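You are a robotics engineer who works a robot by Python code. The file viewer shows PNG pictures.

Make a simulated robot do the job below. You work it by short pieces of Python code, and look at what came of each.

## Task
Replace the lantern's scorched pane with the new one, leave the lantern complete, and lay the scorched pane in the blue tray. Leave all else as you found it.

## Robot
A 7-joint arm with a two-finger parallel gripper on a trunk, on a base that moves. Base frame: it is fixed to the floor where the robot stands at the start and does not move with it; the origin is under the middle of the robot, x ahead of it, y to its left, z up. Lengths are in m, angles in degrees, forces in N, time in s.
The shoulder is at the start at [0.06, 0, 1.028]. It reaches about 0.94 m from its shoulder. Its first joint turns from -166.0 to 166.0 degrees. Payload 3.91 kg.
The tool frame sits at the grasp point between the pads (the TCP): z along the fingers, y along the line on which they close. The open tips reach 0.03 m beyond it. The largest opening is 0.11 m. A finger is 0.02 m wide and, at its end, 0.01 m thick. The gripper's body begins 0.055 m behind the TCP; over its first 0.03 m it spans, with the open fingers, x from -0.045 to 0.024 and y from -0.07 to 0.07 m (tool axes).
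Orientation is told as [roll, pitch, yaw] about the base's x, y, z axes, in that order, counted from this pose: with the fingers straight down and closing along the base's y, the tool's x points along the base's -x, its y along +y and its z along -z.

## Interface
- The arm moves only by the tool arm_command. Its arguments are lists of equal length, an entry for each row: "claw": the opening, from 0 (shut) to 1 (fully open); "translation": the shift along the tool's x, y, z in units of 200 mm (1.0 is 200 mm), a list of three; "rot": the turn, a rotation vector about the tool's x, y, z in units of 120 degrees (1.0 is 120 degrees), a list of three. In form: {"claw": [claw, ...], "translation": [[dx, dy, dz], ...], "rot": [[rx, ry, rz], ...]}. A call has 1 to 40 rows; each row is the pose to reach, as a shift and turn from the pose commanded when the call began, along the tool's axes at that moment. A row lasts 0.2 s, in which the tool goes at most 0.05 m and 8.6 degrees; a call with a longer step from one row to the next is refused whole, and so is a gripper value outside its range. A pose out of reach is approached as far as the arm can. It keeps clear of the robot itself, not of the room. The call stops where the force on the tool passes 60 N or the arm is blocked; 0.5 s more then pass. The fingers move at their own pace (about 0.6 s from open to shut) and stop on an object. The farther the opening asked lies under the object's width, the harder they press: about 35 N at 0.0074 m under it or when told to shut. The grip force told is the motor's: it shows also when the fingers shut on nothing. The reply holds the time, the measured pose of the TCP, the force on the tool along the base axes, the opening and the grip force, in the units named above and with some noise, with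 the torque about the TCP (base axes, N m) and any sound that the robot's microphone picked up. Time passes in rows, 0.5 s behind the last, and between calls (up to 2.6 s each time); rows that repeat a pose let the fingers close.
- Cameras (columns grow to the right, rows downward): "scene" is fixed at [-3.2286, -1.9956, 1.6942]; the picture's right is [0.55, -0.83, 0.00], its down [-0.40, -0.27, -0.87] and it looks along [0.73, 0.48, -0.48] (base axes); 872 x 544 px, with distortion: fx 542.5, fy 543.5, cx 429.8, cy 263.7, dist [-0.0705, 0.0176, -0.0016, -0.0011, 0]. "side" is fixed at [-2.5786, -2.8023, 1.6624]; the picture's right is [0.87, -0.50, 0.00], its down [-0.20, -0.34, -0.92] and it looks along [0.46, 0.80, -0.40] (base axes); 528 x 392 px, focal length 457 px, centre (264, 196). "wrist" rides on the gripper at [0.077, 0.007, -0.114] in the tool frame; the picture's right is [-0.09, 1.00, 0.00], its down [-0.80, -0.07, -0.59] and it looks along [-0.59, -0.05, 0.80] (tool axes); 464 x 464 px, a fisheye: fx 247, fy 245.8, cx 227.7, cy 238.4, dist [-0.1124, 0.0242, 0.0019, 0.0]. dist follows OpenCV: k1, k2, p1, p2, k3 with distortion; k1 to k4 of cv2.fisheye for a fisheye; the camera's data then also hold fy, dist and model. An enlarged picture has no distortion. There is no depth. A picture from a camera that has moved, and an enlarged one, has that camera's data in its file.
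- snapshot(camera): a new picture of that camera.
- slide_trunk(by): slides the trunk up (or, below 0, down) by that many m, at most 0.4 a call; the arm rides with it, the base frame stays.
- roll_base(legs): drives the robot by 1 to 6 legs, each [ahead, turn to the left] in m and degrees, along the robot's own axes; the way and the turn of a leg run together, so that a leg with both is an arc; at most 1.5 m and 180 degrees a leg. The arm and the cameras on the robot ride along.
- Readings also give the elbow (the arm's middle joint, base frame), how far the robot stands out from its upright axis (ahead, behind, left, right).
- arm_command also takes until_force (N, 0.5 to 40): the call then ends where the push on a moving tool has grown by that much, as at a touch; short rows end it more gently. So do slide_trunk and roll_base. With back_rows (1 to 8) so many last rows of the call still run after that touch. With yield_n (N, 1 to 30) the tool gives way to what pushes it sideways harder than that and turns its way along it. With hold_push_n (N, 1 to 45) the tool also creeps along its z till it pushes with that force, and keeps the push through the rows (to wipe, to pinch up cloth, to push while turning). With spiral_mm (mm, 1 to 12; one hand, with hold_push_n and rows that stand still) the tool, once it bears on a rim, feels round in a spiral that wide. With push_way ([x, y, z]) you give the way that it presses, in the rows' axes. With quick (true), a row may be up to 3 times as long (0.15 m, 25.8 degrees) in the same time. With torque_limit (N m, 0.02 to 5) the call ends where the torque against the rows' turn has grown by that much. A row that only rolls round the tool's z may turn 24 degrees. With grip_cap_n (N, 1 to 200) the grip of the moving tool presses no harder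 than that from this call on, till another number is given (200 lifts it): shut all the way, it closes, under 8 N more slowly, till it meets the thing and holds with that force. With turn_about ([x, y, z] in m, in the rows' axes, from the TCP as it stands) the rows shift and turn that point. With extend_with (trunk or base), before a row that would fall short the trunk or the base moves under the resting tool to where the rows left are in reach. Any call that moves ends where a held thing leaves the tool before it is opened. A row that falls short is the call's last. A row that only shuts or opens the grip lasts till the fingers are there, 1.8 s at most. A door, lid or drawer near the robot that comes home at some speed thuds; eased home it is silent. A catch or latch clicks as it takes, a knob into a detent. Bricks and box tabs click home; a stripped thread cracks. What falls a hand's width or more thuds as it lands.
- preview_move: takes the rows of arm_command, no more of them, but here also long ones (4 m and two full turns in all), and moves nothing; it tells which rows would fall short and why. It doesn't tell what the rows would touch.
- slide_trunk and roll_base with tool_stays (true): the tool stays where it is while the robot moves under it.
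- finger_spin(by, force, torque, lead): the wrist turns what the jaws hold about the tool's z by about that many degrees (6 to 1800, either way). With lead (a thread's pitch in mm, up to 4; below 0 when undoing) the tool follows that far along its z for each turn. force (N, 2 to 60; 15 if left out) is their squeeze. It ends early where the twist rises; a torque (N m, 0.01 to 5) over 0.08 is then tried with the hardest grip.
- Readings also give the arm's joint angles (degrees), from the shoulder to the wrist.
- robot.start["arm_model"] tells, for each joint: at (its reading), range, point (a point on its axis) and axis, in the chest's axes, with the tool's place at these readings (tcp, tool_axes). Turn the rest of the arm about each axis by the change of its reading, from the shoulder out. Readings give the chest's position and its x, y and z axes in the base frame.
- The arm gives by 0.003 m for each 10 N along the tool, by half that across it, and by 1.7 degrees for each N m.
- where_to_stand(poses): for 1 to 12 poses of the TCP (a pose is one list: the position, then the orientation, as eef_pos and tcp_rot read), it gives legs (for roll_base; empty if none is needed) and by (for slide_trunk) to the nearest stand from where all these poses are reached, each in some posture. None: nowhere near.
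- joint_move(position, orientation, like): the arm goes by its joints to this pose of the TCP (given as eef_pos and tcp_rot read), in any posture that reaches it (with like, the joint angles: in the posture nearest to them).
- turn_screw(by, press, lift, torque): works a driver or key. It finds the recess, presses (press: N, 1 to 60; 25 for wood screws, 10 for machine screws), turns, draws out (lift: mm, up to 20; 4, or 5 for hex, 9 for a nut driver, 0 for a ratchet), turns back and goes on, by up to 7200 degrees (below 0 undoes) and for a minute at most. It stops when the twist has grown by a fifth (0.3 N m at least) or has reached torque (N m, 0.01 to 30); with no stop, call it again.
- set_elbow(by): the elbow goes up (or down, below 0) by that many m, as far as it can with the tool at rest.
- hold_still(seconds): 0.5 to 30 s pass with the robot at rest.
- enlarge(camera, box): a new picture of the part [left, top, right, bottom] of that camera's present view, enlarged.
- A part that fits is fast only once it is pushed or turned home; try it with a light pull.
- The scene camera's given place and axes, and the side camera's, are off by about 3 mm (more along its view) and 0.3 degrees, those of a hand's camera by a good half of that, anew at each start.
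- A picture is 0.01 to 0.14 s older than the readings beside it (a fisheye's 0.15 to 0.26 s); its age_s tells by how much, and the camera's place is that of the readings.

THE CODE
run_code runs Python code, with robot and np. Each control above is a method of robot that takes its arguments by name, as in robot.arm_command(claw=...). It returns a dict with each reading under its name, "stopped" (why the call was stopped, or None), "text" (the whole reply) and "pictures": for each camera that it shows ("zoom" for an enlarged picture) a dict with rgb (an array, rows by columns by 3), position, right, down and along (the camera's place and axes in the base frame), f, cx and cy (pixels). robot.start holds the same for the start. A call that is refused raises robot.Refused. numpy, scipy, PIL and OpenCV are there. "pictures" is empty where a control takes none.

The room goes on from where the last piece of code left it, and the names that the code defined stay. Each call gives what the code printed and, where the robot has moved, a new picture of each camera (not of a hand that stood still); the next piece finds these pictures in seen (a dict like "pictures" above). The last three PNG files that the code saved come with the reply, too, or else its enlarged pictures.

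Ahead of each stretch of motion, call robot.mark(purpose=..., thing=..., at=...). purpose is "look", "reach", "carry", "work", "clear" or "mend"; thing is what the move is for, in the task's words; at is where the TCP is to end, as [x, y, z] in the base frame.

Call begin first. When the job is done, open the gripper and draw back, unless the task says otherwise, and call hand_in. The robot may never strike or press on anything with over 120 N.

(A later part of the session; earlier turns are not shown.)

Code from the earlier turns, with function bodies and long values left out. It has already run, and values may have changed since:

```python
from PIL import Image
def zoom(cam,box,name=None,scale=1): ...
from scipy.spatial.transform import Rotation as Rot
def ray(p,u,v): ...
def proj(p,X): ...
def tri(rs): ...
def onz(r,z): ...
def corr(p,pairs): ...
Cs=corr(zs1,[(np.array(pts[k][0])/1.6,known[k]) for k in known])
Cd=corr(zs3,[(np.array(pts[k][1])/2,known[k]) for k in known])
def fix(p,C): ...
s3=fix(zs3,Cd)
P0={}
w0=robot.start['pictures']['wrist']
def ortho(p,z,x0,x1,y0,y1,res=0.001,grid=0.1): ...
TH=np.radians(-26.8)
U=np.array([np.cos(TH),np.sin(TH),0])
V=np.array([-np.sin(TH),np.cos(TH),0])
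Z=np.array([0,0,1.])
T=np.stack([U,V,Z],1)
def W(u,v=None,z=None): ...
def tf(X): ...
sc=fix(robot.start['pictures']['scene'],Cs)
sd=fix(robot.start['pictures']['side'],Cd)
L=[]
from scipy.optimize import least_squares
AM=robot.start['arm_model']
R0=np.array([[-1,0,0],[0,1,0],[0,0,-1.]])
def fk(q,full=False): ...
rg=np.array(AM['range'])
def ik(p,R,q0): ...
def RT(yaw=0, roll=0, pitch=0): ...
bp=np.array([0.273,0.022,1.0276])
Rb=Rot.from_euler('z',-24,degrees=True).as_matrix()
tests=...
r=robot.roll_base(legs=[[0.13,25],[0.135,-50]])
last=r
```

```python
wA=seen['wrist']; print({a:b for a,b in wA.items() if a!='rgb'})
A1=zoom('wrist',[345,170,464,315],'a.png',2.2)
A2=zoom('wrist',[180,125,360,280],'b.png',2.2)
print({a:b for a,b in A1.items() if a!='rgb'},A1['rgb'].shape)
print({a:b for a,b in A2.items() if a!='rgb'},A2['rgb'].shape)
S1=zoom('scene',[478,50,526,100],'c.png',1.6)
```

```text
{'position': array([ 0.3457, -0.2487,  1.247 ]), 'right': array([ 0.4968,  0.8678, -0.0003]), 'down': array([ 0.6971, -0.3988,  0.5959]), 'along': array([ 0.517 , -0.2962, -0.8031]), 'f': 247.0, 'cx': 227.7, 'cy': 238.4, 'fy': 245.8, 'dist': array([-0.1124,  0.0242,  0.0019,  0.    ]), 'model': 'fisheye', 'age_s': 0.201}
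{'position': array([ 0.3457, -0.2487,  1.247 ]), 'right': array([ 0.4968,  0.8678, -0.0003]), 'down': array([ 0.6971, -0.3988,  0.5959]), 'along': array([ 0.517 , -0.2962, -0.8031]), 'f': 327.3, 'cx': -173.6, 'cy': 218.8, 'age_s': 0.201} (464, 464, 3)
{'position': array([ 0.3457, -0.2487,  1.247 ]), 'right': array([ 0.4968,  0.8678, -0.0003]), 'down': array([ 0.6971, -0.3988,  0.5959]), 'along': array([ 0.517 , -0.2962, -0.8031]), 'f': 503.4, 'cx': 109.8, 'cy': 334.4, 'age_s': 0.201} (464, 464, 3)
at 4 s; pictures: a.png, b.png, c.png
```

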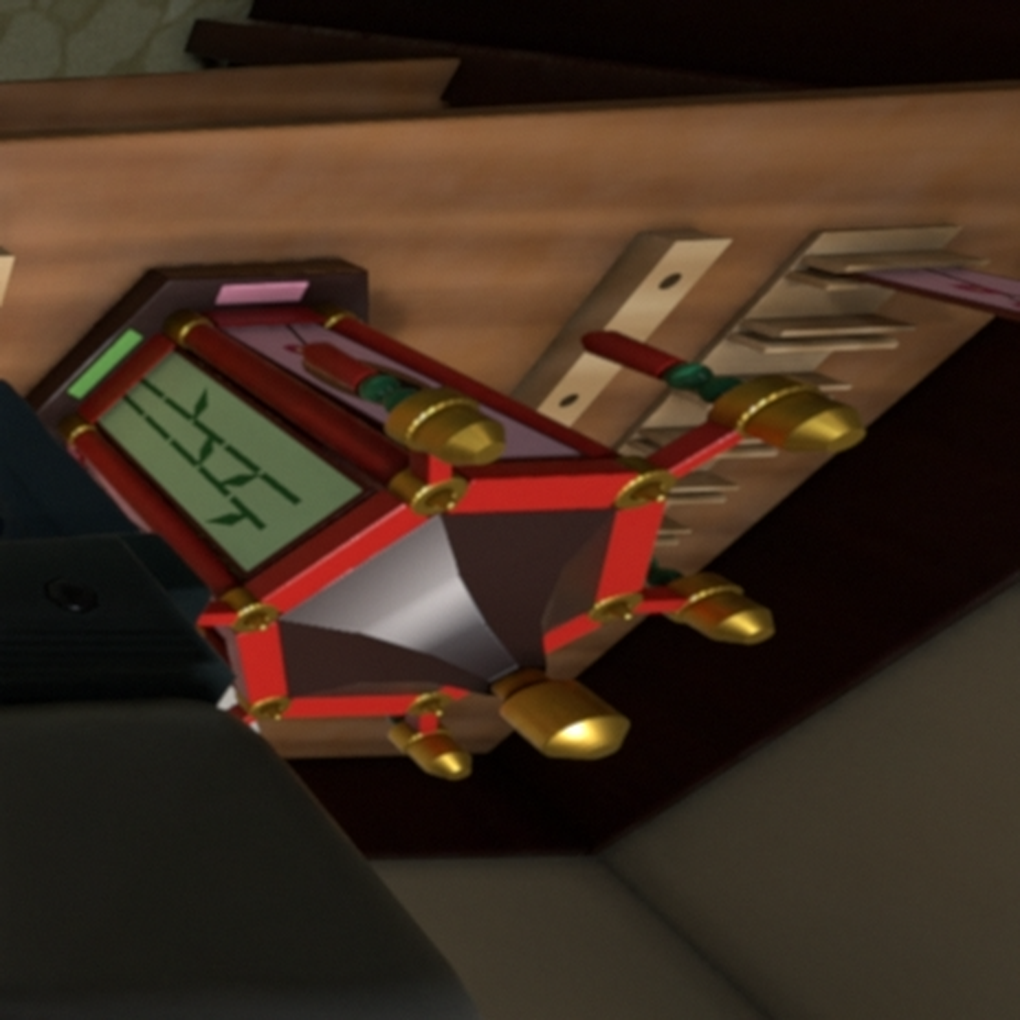

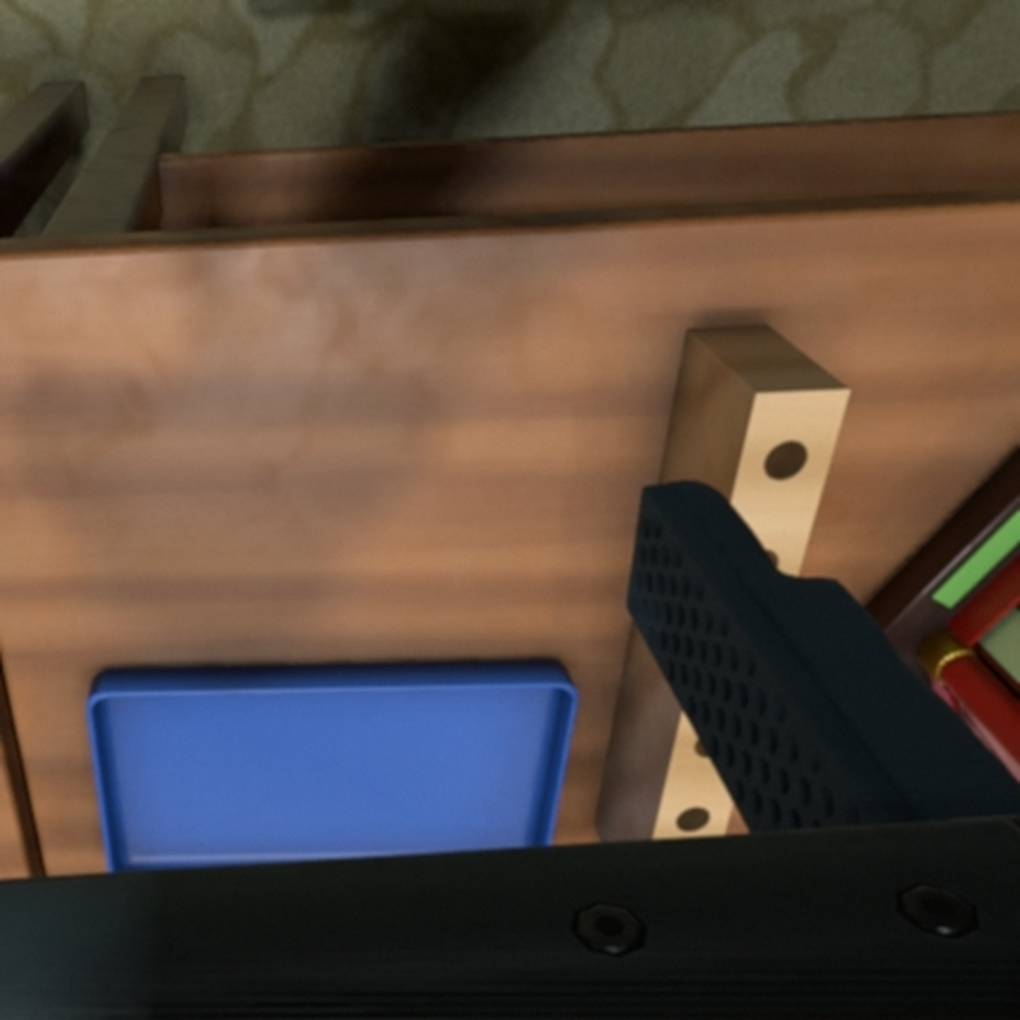

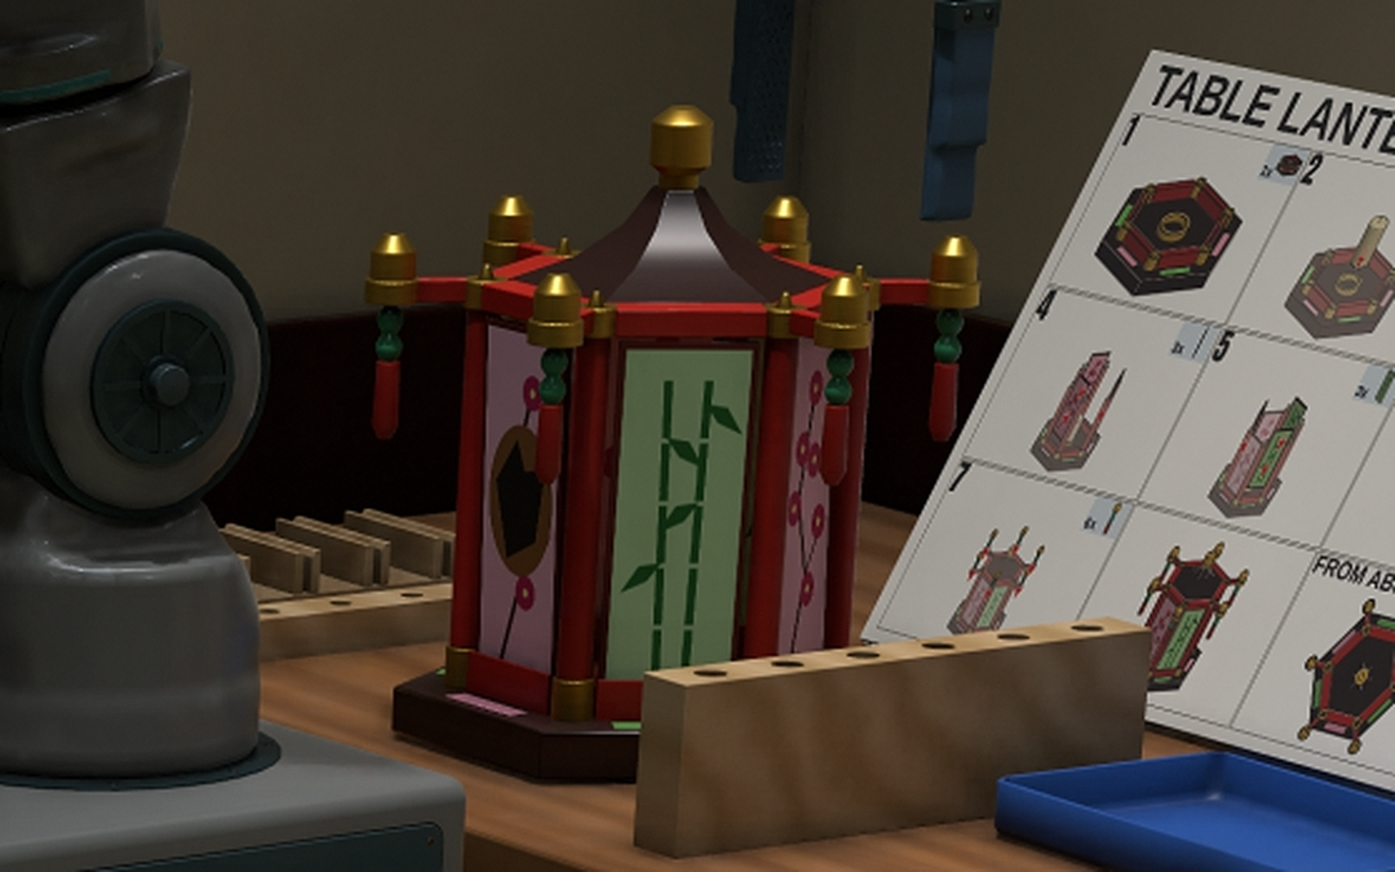

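```python
def t3(*obs):
    X,e=tri([ray(p,u/s,v/s) for p,u,v,s in obs]); return tf(X).round(4),e
S1c=fix(S1,Cs)
print('tasFL(-150)',t3((A1,497,447,2.2),(S1c,557,274,1.6),(s3,352,223,2)))
print('tasL(150)',t3((A1,857,431,2.2),(S1c,394,235,1.6),(s3,263,185,2)))
print('tasBL(90)',t3((A1,767,628,2.2),(S1c,512,197,1.6),(s3,422,165,2)))
print('tasBR(30)',t3((A1,464,770,2.2),(S1c,787,198,1.6),(s3,675,182,2)))
print('knob',t3((A1,606,738,2.2),(S1c,683,107,1.6),(s3,531,95,2)))
print('hole1',t3((A2,785,460,2.2),(S1c,710,673,1.6),(s3,408,566,2)))
print('hole6',t3((A2,692,819,2.2),(S1c,1087,628,1.6),(s3,816,562,2)))
print('rack top c',t3((A2,756,393,2.2),(S1c,683,686,1.6)),t3((A2,850,389,2.2),(S1c,646,672,1.6)))
print('rack bot c',t3((A2,688,329,2.2),(S1c,676,857,1.6)))
print('edge',[tf(onz(ray(A2,a/2.2,b/2.2),0.80)) for a,b in[(20,251),(1000,202)]],[tf(onz(ray(A1,a/2.2,b/2.2),0.80)) for a,b in[(10,141),(1000,91)]])
print('tray rim',[tf(onz(ray(A2,a/2.2,b/2.2),0.824)) for a,b in[(110,694),(560,680),(89,715),(577,700),(107,860),(553,840)]])
print('tray bot',[tf(onz(ray(A2,a/2.2,b/2.2),0.80)) for a,b in[(110,669),(545,660)]])
for k in P0: print(k,tf(P0[k]))
```

```text
tasFL(-150) (array([0.5881, 0.2516, 1.0239]), [0.0015, 0.0012, 0.0003])
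tasL(150) (array([0.5879, 0.3767, 1.024 ]), [0.0025, 0.001, 0.0015])
tasBL(90) (array([0.6992, 0.4413, 1.0234]), [0.0032, 0.0015, 0.0018])
tasBR(30) (array([0.8151, 0.3843, 1.0214]), [0.0025, 0.0019, 0.0007])
knob (array([0.6981, 0.3138, 1.0778]), [0.0035, 0.0021, 0.0014])
hole1 (array([0.5859, 0.1172, 0.8749]), [0.0005, 0.0001, 0.0005])
hole6 (array([0.7848, 0.116 , 0.8698]), [0.0224, 0.0102, 0.0123])
rack top c (array([0.5605, 0.1022, 0.8743]), [0.0003, 0.0003]) (array([0.5614, 0.1327, 0.875 ]), [0.0009, 0.0009])
rack bot c (array([0.5616, 0.1023, 0.8007]), [0.0006, 0.0006])
edge [array([ 0.5188, -0.1555,  0.8   ]), array([0.5208, 0.2096, 0.8   ])] [array([0.5214, 0.153 , 0.8   ]), array([0.524 , 0.6907, 0.8   ])]
tray rim [array([ 0.707 , -0.1421,  0.824 ]), array([0.7099, 0.0648, 0.824 ]), array([ 0.7183, -0.1534,  0.824 ]), array([0.7216, 0.0741, 0.824 ]), array([ 0.8107, -0.1565,  0.824 ]), array([0.8087, 0.073 , 0.824 ])]
tray bot [array([ 0.7087, -0.1447,  0.8   ]), array([0.7144, 0.0637, 0.8   ])]
knobtop [0.7097 0.3373 1.0756]
tasL [0.5898 0.3779 1.0238]
tasFL [0.5868 0.2479 1.0248]
tasFR [0.7    0.187  1.0237]
tasR [0.8107 0.2492 1.0234]
tasBR [0.813  0.3787 1.0232]
tasBL [0.7011 0.4415 1.0237]
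tasLbot [0.5928 0.3823 0.9336]
tasRbot [0.8158 0.2552 0.9332]
newpaneTL [0.6129 0.7264 0.9717]
newpaneTR [0.6135 0.6619 0.9723]
rackTop1 [0.5597 0.1016 0.8745]
rackBot1 [0.5622 0.1021 0.8015]
rackTop0 [0.5615 0.1314 0.8751]
rackTop2 [0.8219 0.1034 0.8733]
trayc [0.7128 0.0678 0.8249]
baseL [0.6028 0.3787 0.8018]
baseLtop [0.601  0.3771 0.8222]
fingerL [ 0.3193 -0.0184  1.1031]
fingerR [ 0.3713 -0.1294  1.1039]
at 4 s; pictures: none, as the robot has not moved
```

```python
from scipy.spatial.transform import Slerp
def Rrpy(a): return Rot.from_euler('xyz',a,degrees=True).as_matrix()@R0
class S: pass
st=S(); st.p=np.array(last['eef_pos']); st.R=Rrpy(last['tcp_rot']); st.g=0.11; st.log=[]
def plan(wps,acc=0.45,start=None):
    # wps: dicts p (table axes), R, g (m), v (speed on the way there), r (corner radius)
    p0,Rs,g0=start or (st.p,st.R,st.g)
    P=[p0];Rr=[Rs];G=[g0];Vv=[];Rad=[0]
    for w in wps:
        P.append(W(w['p']) if 'p' in w else P[-1]);Rr.append(w.get('R',Rr[-1]));G.append(w.get('g',G[-1]));Vv.append(w.get('v',0.2));Rad.append(w.get('r',0.03))
    P=np.array(P);n=len(P)-1;Ls=np.maximum(np.linalg.norm(np.diff(P,axis=0),axis=1),1e-6)
    N=200; s=np.linspace(0,n,n*N+1); X=np.stack([np.interp(s,np.arange(n+1),P[:,i]) for i in range(3)],1)
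    for i in range(1,n):
        a=min(Rad[i],Ls[i-1]*(0.5 if i>1 else 1))/Ls[i-1]; b=min(Rad[i],Ls[i]*(0.5 if i<n-1 else 1))/Ls[i]
        if a<1e-6 or b<1e-6: continue
        m=(s>=i-a)&(s<=i+b); t=np.interp(s[m],[i-a,i,i+b],[0,.5,1])[:,None]
        A=P[i]+(P[i-1]-P[i])*a;B=P[i]+(P[i+1]-P[i])*b
        X[m]=(1-t)**2*A+2*t*(1-t)*P[i]+t**2*B
    sl=Slerp(np.arange(n+1),Rot.from_matrix(np.array(Rr))); RR=sl(s)
    dth=np.degrees((RR[1:]*RR[:-1].inv()).magnitude()); ds=np.linalg.norm(np.diff(X,axis=0),axis=1)
    Gs=np.interp(s,np.arange(n+1),G)
    d=np.maximum(np.maximum(ds,dth*0.2/38),1e-7)
    vm=np.array(Vv)[np.minimum(s.astype(int),n-1)].astype(float); vm[0]=vm[-1]=0.0
    for i in range(1,len(vm)): vm[i]=min(vm[i],np.sqrt(vm[i-1]**2+2*acc*d[i-1]))
    for i in range(len(vm)-2,-1,-1): vm[i]=min(vm[i],np.sqrt(vm[i+1]**2+2*acc*d[i]))
    t=np.r_[0,np.cumsum(2*d/(vm[1:]+vm[:-1]))]; k=max(1,int(np.ceil(t[-1]/0.2))); tt=np.linspace(0,t[-1],k+1)[1:]
    ss=np.clip(np.interp(tt,t,s),0,n)
    return [(np.array([np.interp(q,s,X[:,i]) for i in range(3)]),sl([q]).as_matrix()[0],float(np.interp(q,s,Gs))) for q in ss]
def rows(seq):
    return dict(claw=[float(np.clip(g/0.11,0,1)) for p,R,g in seq],translation=[(st.R.T@(p-st.p)/0.2).tolist() for p,R,g in seq],rot=[(np.degrees(Rot.from_matrix(st.R.T@R).as_rotvec())/120).tolist() for p,R,g in seq])
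def show(r):
    Rm=Rrpy(r['tcp_rot'])
    print('t',r['time_s'],'tcp',tf(r['eef_pos']),'cmd',tf(st.p),'rot err',np.degrees(tf(Rot.from_matrix(Rm@st.R.T).as_rotvec())).round(2),'F',tf(r['contact_force']).round(1),'M',tf(r['moment']).round(2),'gap',r['finger_gap'],r['finger_force'],'q',r['joint angles'],'stopped',r['stopped'])
    ex=[l for l in r['text'].split('\n') if not l.split(':')[0] in('time_s','eef_pos','tcp_rot','contact_force','moment','finger_gap','finger_force','joint angles','elbow','trunk travel left (down, up)','robot x, y, heading','stands out','chest position','chest axes')]
    if ex: print('   ',ex)
def run(seq,**kw):
    global last
    assert len(seq)<=40,len(seq)
    r=robot.arm_command(**rows(seq),**kw); last=r
    if r['stopped']: st.p=np.array(r['eef_pos']); st.R=Rrpy(r['tcp_rot']); st.g=seq[-1][2]
    else: st.p,st.R,st.g=seq[-1]
    st.log.append((st.p.copy(),st.R.copy(),r)); show(r); return r
def go(*wps,**kw): return run(plan(wps),**kw)
def mark(purpose,thing,p): robot.mark(purpose=purpose,thing=thing,at=[round(float(x),4) for x in W(p)])
def prev(seq): print(len(seq),robot.preview_move(**rows(seq))['text'])
mark('reach','lantern tassel',(0.700,0.187,1.034))
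sq=plan([dict(p=(0.700,0.187,1.125),R=RT(),g=0.048,r=0.045),dict(p=(0.700,0.187,1.078))]); prev(sq)
r=run(sq)
```

```text
12 every row is in reach
t 6.8 tcp [0.7016 0.188  1.0782] cmd [0.7   0.187 1.078] rot err [-0.   0.2  0.2] F [0.5 1.3 1.2] M [-0.01 -0.03 -0.04] gap 0.048 0.0 q [-7.3, 8.8, -3.9, 106.3, 0.8, 65.1, 4.9] stopped None
    ["joints allow a turn about the tool's z of: [170.0, -180.0]"]
at 7 s; pictures: scene, wrist, side
```

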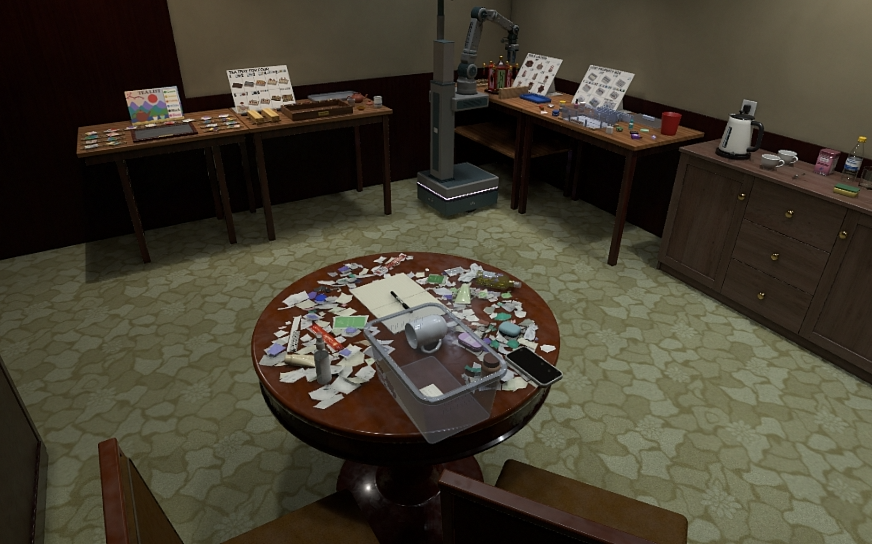

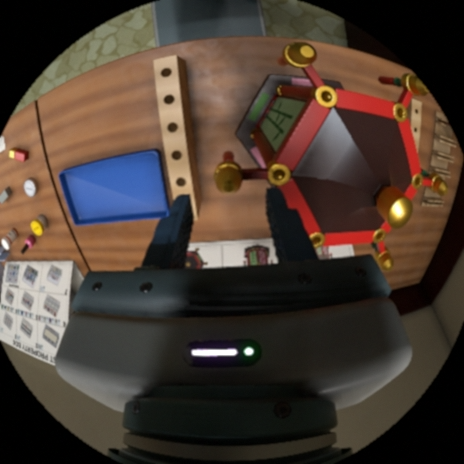

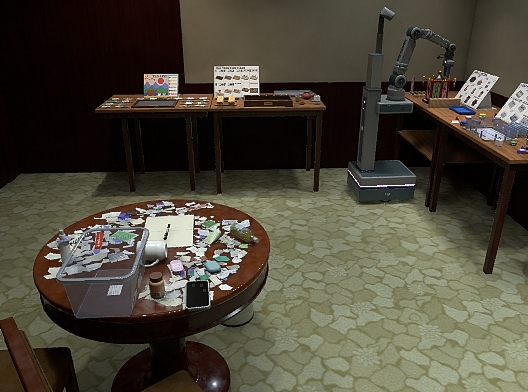

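```python
wB=seen['wrist']; rB=last
B1=zoom('wrist',[165,125,305,265],'a.png',2.2)
B2=zoom('wrist',[100,50,250,225],'b.png',2.2)
S2=fix(zoom('scene',[492,50,526,84],'c.png',1.6),Cs)
D2=fix(zoom('side',[425,60,462,95]),Cd)
B3=zoom('wrist',[250,30,460,280])
```

```text
at 7 s; pictures: a.png, b.png, c.png
```

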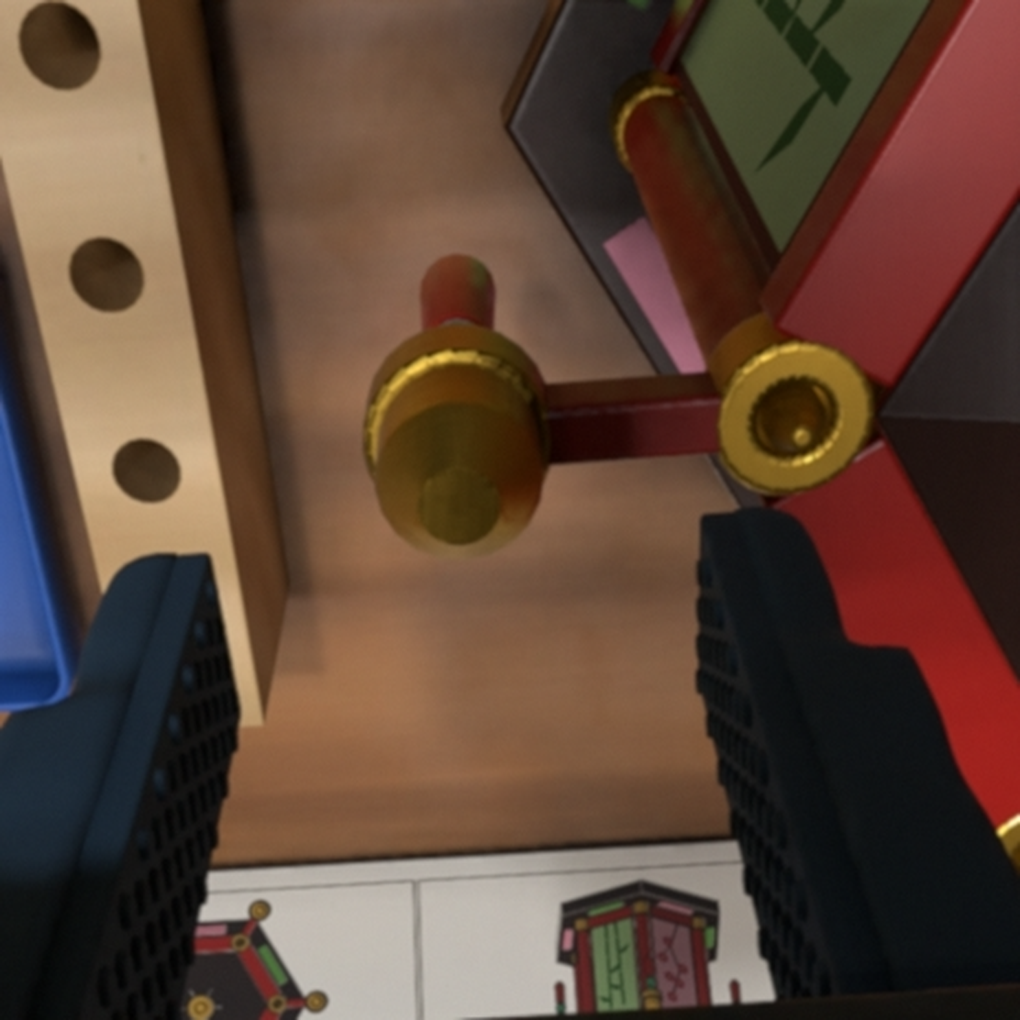

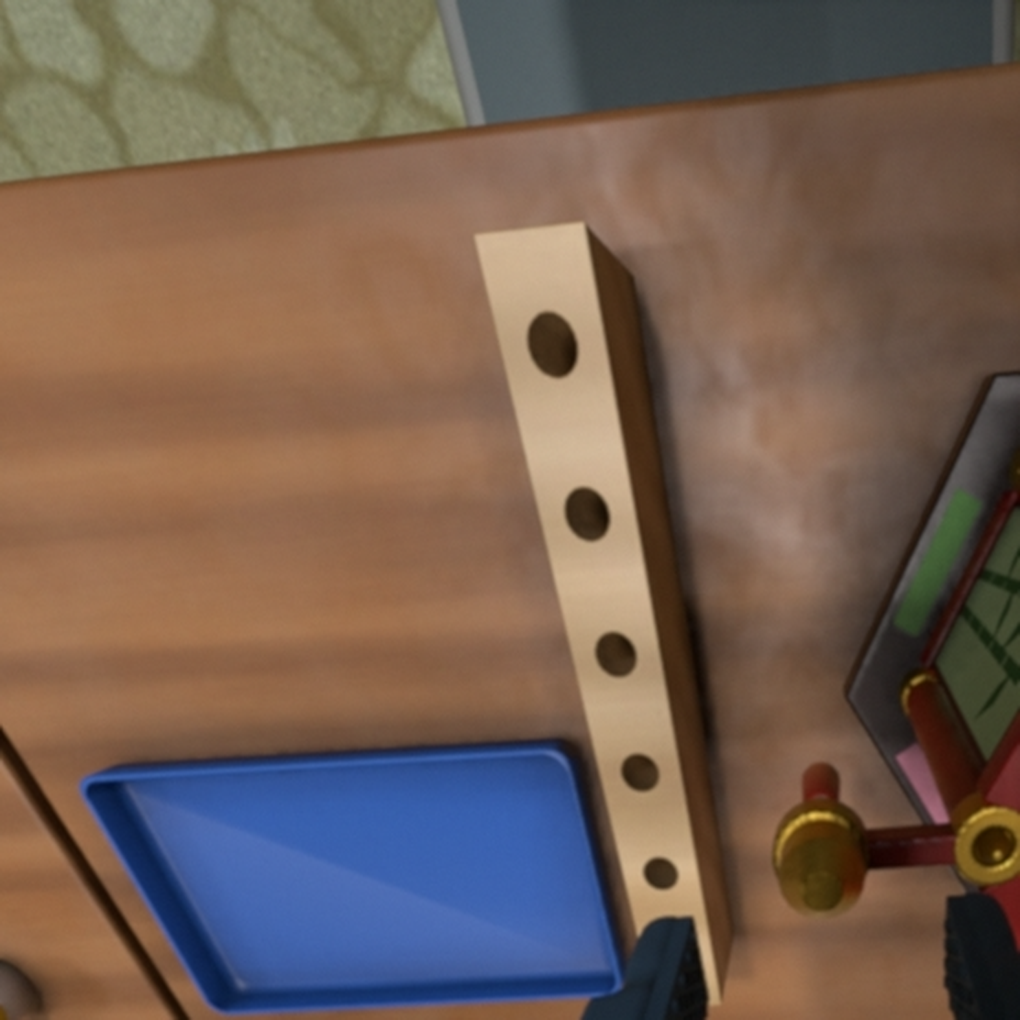

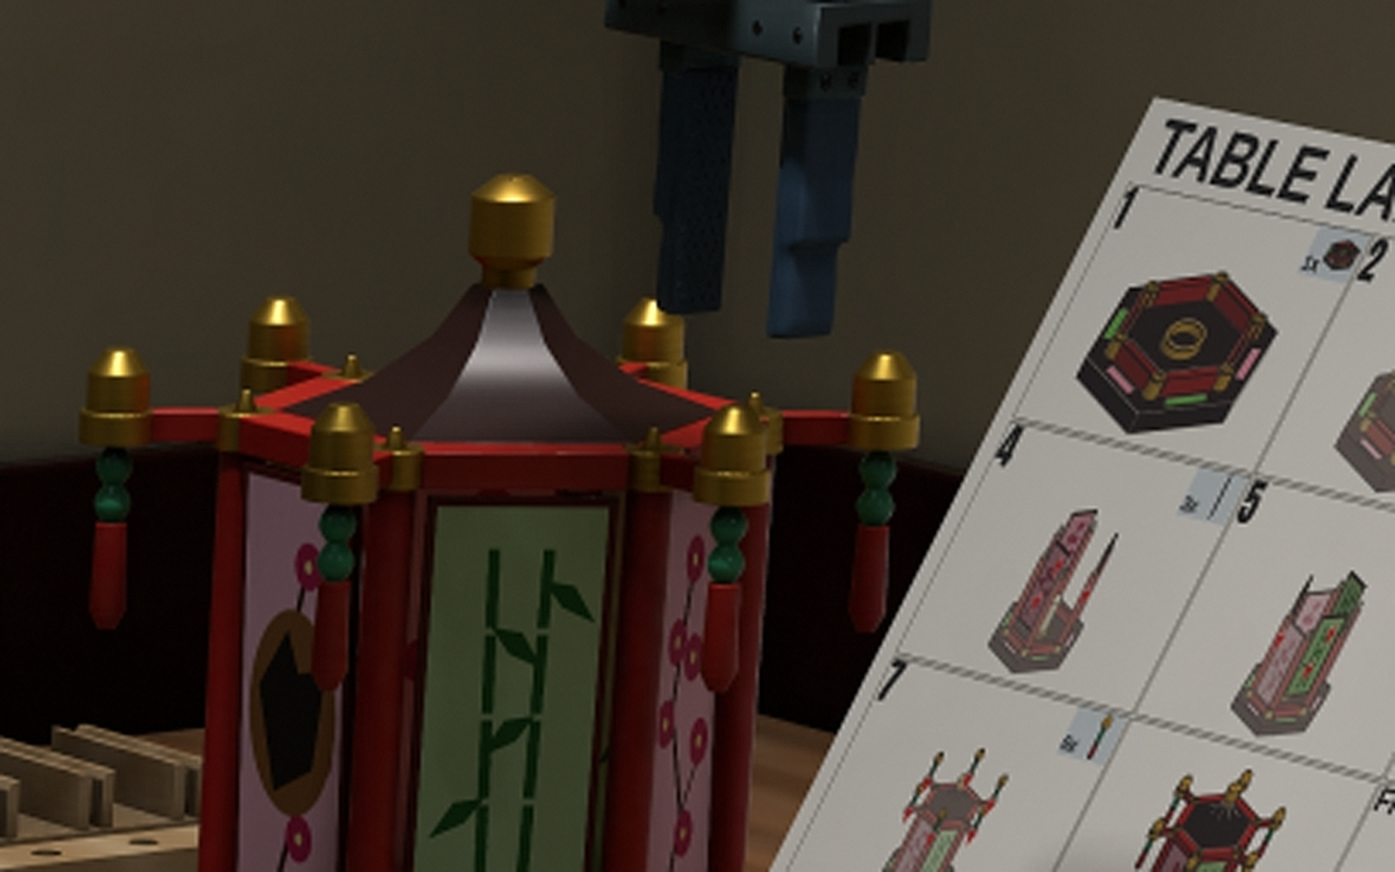

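```python
def pose(r): return np.array(r['eef_pos']),Rrpy(r['tcp_rot'])
for r_,w_ in[(robot.start,w0),(rB,wB)]:
    p,R=pose(r_); print(R.T@(w_['position']-p),R.T@w_['along'],R.T@w_['right'])
p,R=pose(rB)
def intool(pic,u,v,z,pR):
    o,d=ray(pic,u,v); o=pR[1].T@(o-pR[0]); d=pR[1].T@d; return onz((o,d),z)
for a in[(210,556),(701,516),(239,722),(698,690)]: print(a,intool(B1,a[0]/2.2,a[1]/2.2,0.03,(p,R)))
print('cap top',tf(onz(ray(B1,460/2.2,505/2.2),1.0238)),t3((B1,460,505,2.2),(S2,737,407,1.6)))
print('tassel tip',tf(onz(ray(B1,458/2.2,275/2.2),0.935)))
print('post tip',t3((B1,803,436,2.2),(S2,655,428,1.6)),'socket',tf(onz(ray(B1,797/2.2,417/2.2),1.002)))
print('holes',[tf(onz(ray(B2,a/2.2,b/2.2),0.8745)) for a,b in[(553,344),(587,514),(616,654),(640,772),(661,873)]])
print('holes',[tf(onz(ray(B1,a/2.2,b/2.2),0.8745)) for a,b in[(60,45),(106,274),(146,470)]])
print('hole1',t3((B2,553,344,2.2),(A2,785,460,2.2)),'hole5',t3((B2,661,873,2.2),(A2,692,819,2.2)),t3((B2,475,235,2.2),(A2,756,393,2.2)),t3((B2,585,222,2.2),(A2,850,389,2.2)))
print('rack far',tf(onz(ray(B1,263/2.2,724/2.2),0.8745)))
print('tray rim',[tf(onz(ray(B2,a/2.2,b/2.2),0.824)) for a,b in[(100,777),(550,749),(84,795),(570,765),(208,1003),(621,975),(230,1013),(600,994)]])
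print('fingertips by scene',proj(S2,[p+R@np.array(x) for x in[(0.01,-0.024,0.03),(-0.01,-0.024,0.03),(0.01,-0.034,0.03),(-0.01,-0.034,0.03),(0.01,0.024,0.03),(-0.01,0.024,0.03)]])*1.6)
Image.fromarray(B3['rgb']).resize((1160,1160),Image.LANCZOS).save('a.png')
```

```text
[ 0.0767  0.0069 -0.1137] [-0.5923 -0.0533  0.804 ] [-0.0883  0.996   0.001 ]
[ 0.0774  0.0055 -0.1151] [-0.5929 -0.0519  0.8035] [-0.0895  0.996  -0.0017]
(210, 556) [ 0.0087 -0.0253  0.03  ]
(701, 516) [0.0086 0.0248 0.03  ]
(239, 722) [-0.0114 -0.0257  0.03  ]
(698, 690) [-0.0119  0.0246  0.03  ]
cap top [0.7005 0.1879 1.0238] (array([0.7013, 0.1877, 1.0225]), [0.0003, 0.0003])
tassel tip [0.7001 0.1881 0.935 ]
post tip (array([0.7013, 0.2302, 1.0103]), [0.0002, 0.0002]) socket [0.702 0.231 1.002]
holes [array([0.5862, 0.1177, 0.8745]), array([0.628 , 0.1171, 0.8745]), array([0.6697, 0.1168, 0.8745]), array([0.7113, 0.1164, 0.8745]), array([0.753 , 0.1162, 0.8745])]
holes [array([0.6699, 0.1169, 0.8745]), array([0.7115, 0.1164, 0.8745]), array([0.7532, 0.116 , 0.8745])]
hole1 (array([0.5859, 0.1177, 0.8739]), [0.0002, 0.0002]) hole5 (array([0.7528, 0.1163, 0.8748]), [0.0001, 0.0001]) (array([0.5614, 0.1022, 0.8733]), [0.0004, 0.0004]) (array([0.5616, 0.1338, 0.8735]), [0.0003, 0.0003])
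rack far [0.8196 0.1311 0.8745]
tray rim [array([ 0.706, -0.14 ,  0.824]), array([0.7117, 0.0666, 0.824 ]), array([ 0.7131, -0.1523,  0.824 ]), array([0.7193, 0.0736, 0.824 ]), array([ 0.8255, -0.1558,  0.824 ]), array([0.8278, 0.0713, 0.824 ]), array([ 0.8327, -0.1473,  0.824 ]), array([0.8384, 0.0573, 0.824 ])]
fingertips by scene [[763.0894 335.7153]
 [812.3445 331.0556]
 [782.2309 340.0049]
 [831.5362 335.3273]
 [672.1943 315.3454]
 [721.209  310.7708]]
at 7 s; pictures: a.png
```

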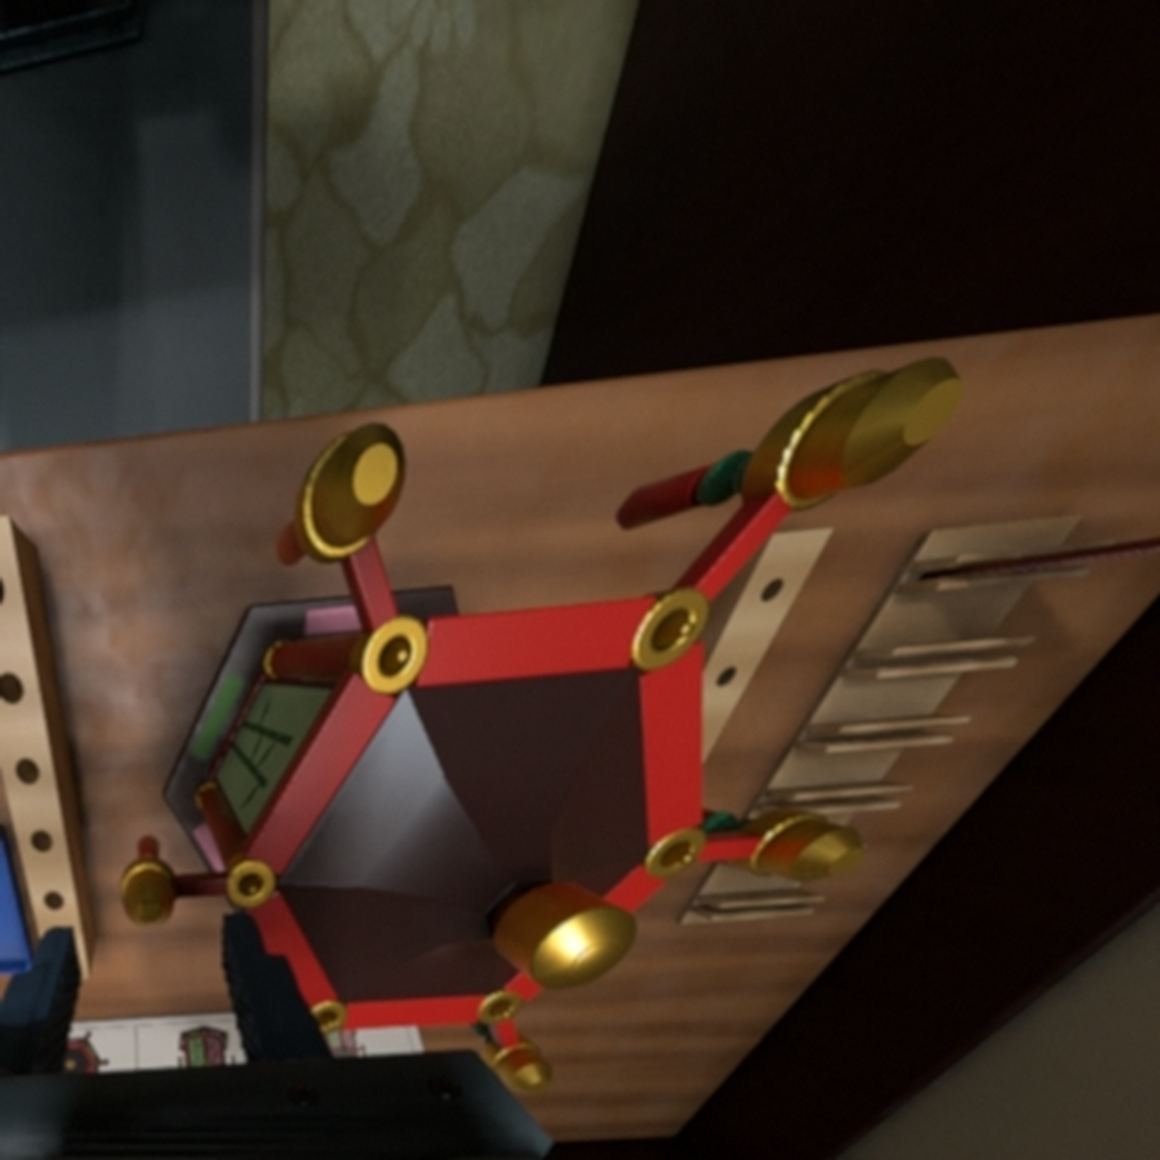

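```python
def zat(pic,u,v,s,uv):
    o,d=ray(pic,u/s,v/s); o=tf(o);d=tf(d); t=np.dot(np.array(uv)-o[:2],d[:2])/np.dot(d[:2],d[:2]); return (o+t*d).round(4)
for y in(407,432,471,501,690): print(y,zat(S2,733,y,1.6,(0.7013,0.1877)))
for y in(175,198,259,288): print('knob',y,zat(S2,512,y,1.6,(0.701,0.314)))
print('mm/px',1000*np.linalg.norm(W(0.7,0.19,1)-S2['position'])/S2['f']/1.6)
al=np.array([-0.5926,-0.0527,0.8038]);ri=np.array([-0.0888,0.9960,-0.0002]);al/=np.linalg.norm(al);ri-=al*(ri@al);ri/=np.linalg.norm(ri);dn=np.cross(al,ri)
CT=np.stack([ri,dn,al],1); CP=np.array([0.077,0.007,-0.114])
def toolpose(pic):
    Rc=np.stack([pic['right'],pic['down'],pic['along']],1); Uu,_,Vt=np.linalg.svd(Rc); R=Uu@Vt@CT.T; return pic['position']-R@CP,R
print('tool by camera',tf(toolpose(wB)[0]),np.degrees(tf(Rot.from_matrix(toolpose(wB)[1]@RT().T).as_rotvec())))
for a in[(210,556),(701,516),(239,722),(698,690)]: print(a,intool(B1,a[0]/2.2,a[1]/2.2,0.03,toolpose(B1)))
for a in[(644,488),(629,604)]: print(a,intool(A2,a[0]/2.2,a[1]/2.2,0.03,toolpose(A2)))
for a in[(366,501),(380,554)]: print(a,intool(w0,a[0]/2.5-0.3,a[1]/2.5-0.3,0.03,toolpose(w0)))
s=1160/464
for n,a in dict(FL=(375,473),L=(932,412),BL=(843,853),knob=(582,950)).items(): print(n,tf(onz(ray(B3,a[0]/s,a[1]/s),1.0225 if n!='knob' else 1.077)))
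for n,a in dict(FL=(394,654),L=(672,628),BL=(675,852),BR=(498,1005),R=(325,1016),FR=(251,883)).items(): print('socket',n,tf(onz(ray(B3,a[0]/s,a[1]/s),1.001)))
```

```text
407 [0.7005 0.1884 1.0226]
432 [0.7009 0.188  1.0149]
471 [0.7016 0.1875 1.0028]
501 [0.7021 0.187  0.9934]
690 [0.7056 0.1844 0.9342]
knob 175 [0.7003 0.3145 1.0785]
knob 198 [0.7007 0.3142 1.0713]
knob 259 [0.7017 0.3135 1.0522]
knob 288 [0.7022 0.3131 1.0431]
mm/px 0.3510591628427638
tool by camera [0.7012 0.1866 1.0794] [0.0861 0.174  0.1611]
(210, 556) [ 0.0088 -0.0237  0.03  ]
(701, 516) [0.0088 0.0259 0.03  ]
(239, 722) [-0.0111 -0.0242  0.03  ]
(698, 690) [-0.0115  0.0257  0.03  ]
(644, 488) [0.0085 0.057  0.03  ]
(629, 604) [-0.01    0.0571  0.03  ]
(366, 501) [ 0.0086 -0.0554  0.03  ]
(380, 554) [-0.009  -0.0556  0.03  ]
FL [0.5916 0.2524 1.0225]
L [0.593  0.3797 1.0225]
BL [0.7005 0.4391 1.0225]
knob [0.6989 0.3092 1.077 ]
socket FL [0.6285 0.2739 1.001 ]
socket L [0.6294 0.3602 1.001 ]
socket BL [0.7037 0.4017 1.001 ]
socket BR [0.7762 0.3571 1.001 ]
socket R [0.7756 0.2717 1.001 ]
socket FR [0.7019 0.231  1.001 ]
at 7 s; pictures: none, as the robot has not moved
```

```python
def hold(g,n=2): return [(st.p.copy(),st.R.copy(),g)]*n
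def cat(*parts):
    # parts: lists of waypoints or ('g',opening,rows)
    seq=[];cur=(st.p,st.R,st.g)
    for pt in parts:
        if isinstance(pt,tuple): seq+=[(cur[0],cur[1],pt[1])]*pt[2]
        else: seq+=plan(pt,start=cur)
        cur=seq[-1]
    return seq
r=run(cat([dict(p=(0.699,0.187,1.0338),g=0.036,v=0.1)],('g',0.0175,2)))
G1=zoom('wrist',[175,160,295,280],'a.png',2.2)
S3=fix(zoom('scene',[502,60,522,80],'b.png',1.6),Cs)
```

```text
t 8.7 tcp [0.6995 0.1871 1.0347] cmd [0.699  0.187  1.0338] rot err [-0.   0.2  0.2] F [0.2 0.3 0.2] M [-0.01  0.03  0.02] gap 0.0202 10.7 q [-7.1, 11.2, -3.9, 110.9, 1.0, 58.2, 4.6] stopped None
    ['mean force: [0.22, -0.03, -0.27]', "joints allow a turn about the tool's z of: [170.0, -180.0]"]
at 9 s; pictures: scene, wrist, side, a.png, b.png
```

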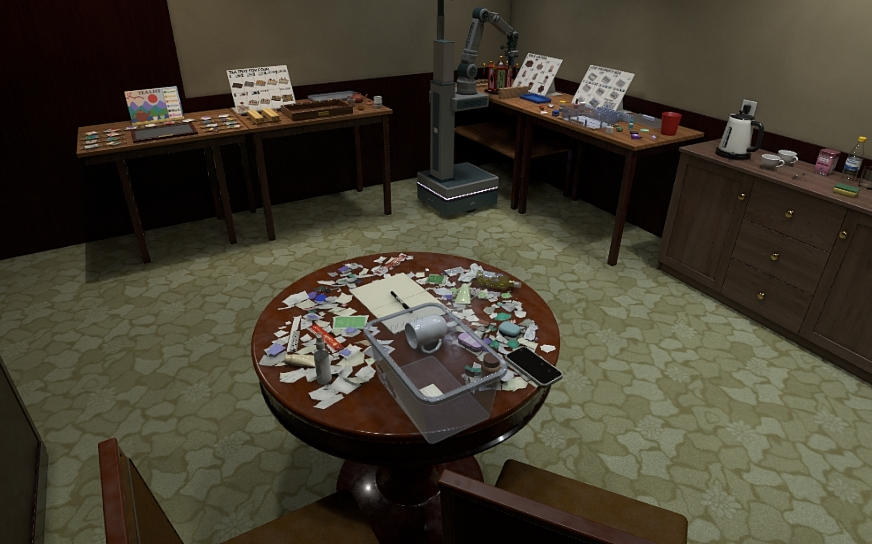

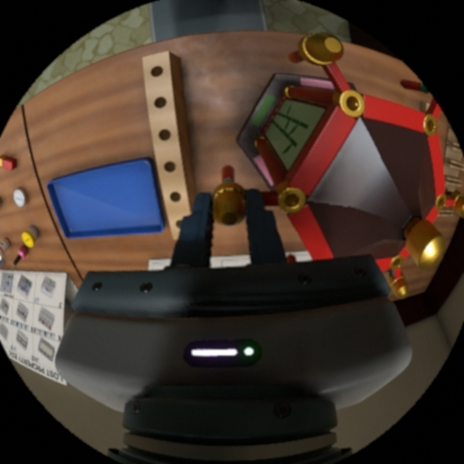

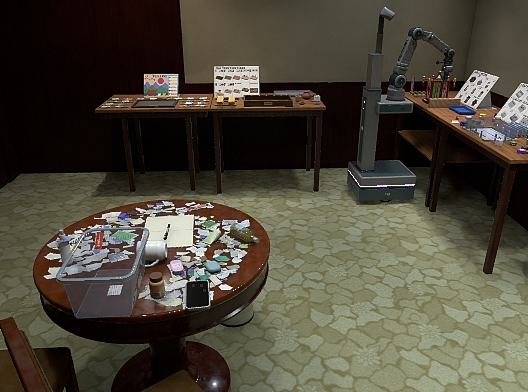

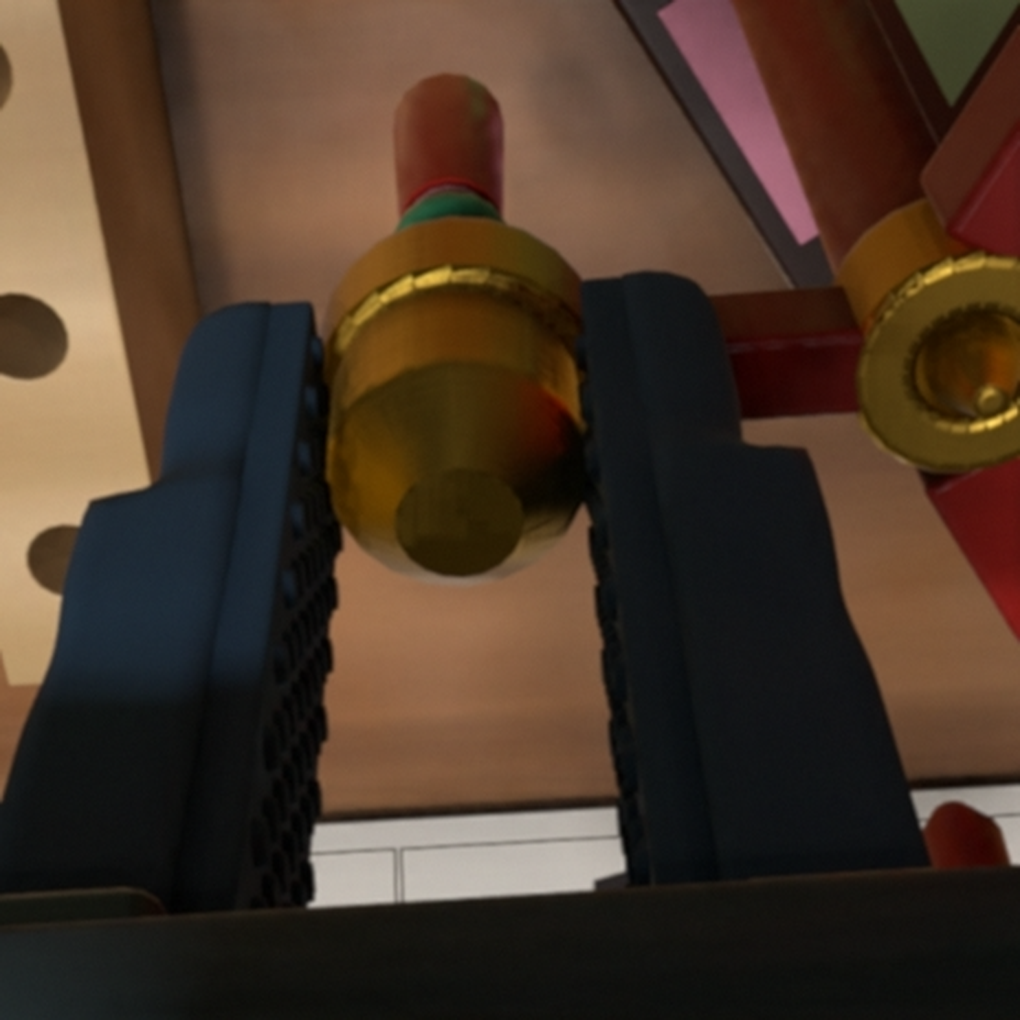

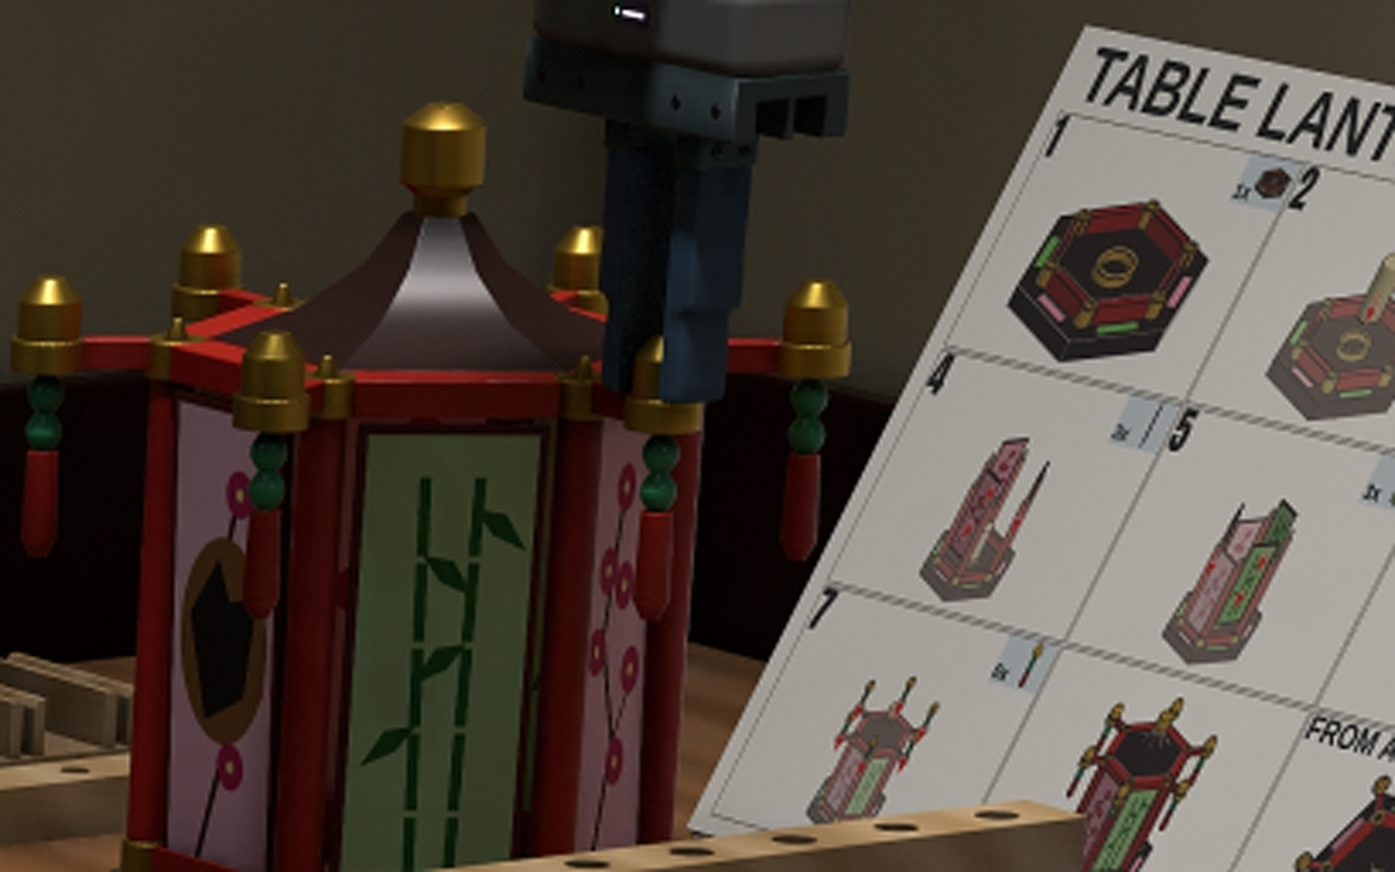

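```python
mark('carry','lantern tassel',(0.7095,0.116,0.906))
r=go(dict(p=(0.699,0.187,1.046),v=0.025),until_force=6)
if not r['stopped']:
    r=go(dict(p=(0.699,0.187,1.135),v=0.12,r=0.025),dict(p=(0.7095,0.116,1.135),R=RT(55),r=0.03),dict(p=(0.7095,0.116,1.03),R=RT(90)),dict(p=(0.7095,0.116,0.987),v=0.12))
    H1=zoom('wrist',[165,120,295,250],'a.png',2.2)
    S4=fix(zoom('scene',[500,70,524,96],'b.png',1.6),Cs)
```

```text
t 9.7 tcp [0.7008 0.1871 1.0462] cmd [0.699 0.187 1.046] rot err [-0.   0.2  0.2] F [-0.   0.2 -0.3] M [-0.    0.01 -0.04] gap 0.0202 10.1 q [-7.2, 10.5, -3.8, 109.7, 1.0, 60.1, 4.8] stopped None
    ["joints allow a turn about the tool's z of: [170.0, -180.0]"]
t 13.9 tcp [0.7108 0.1149 0.9887] cmd [0.7095 0.116  0.987 ] rot err [ 0.2  0.1 -0.2] F [-0.3  0.5 -0.5] M [0.02 0.05 0.01] gap 0.0201 10.1 q [5.6, 15.8, -0.3, 113.1, 0.4, 51.3, -93.9] stopped None
    ["joints allow a turn about the tool's z of: [320.0, -140.0]"]
at 14 s; pictures: scene, wrist, side, a.png, b.png
```

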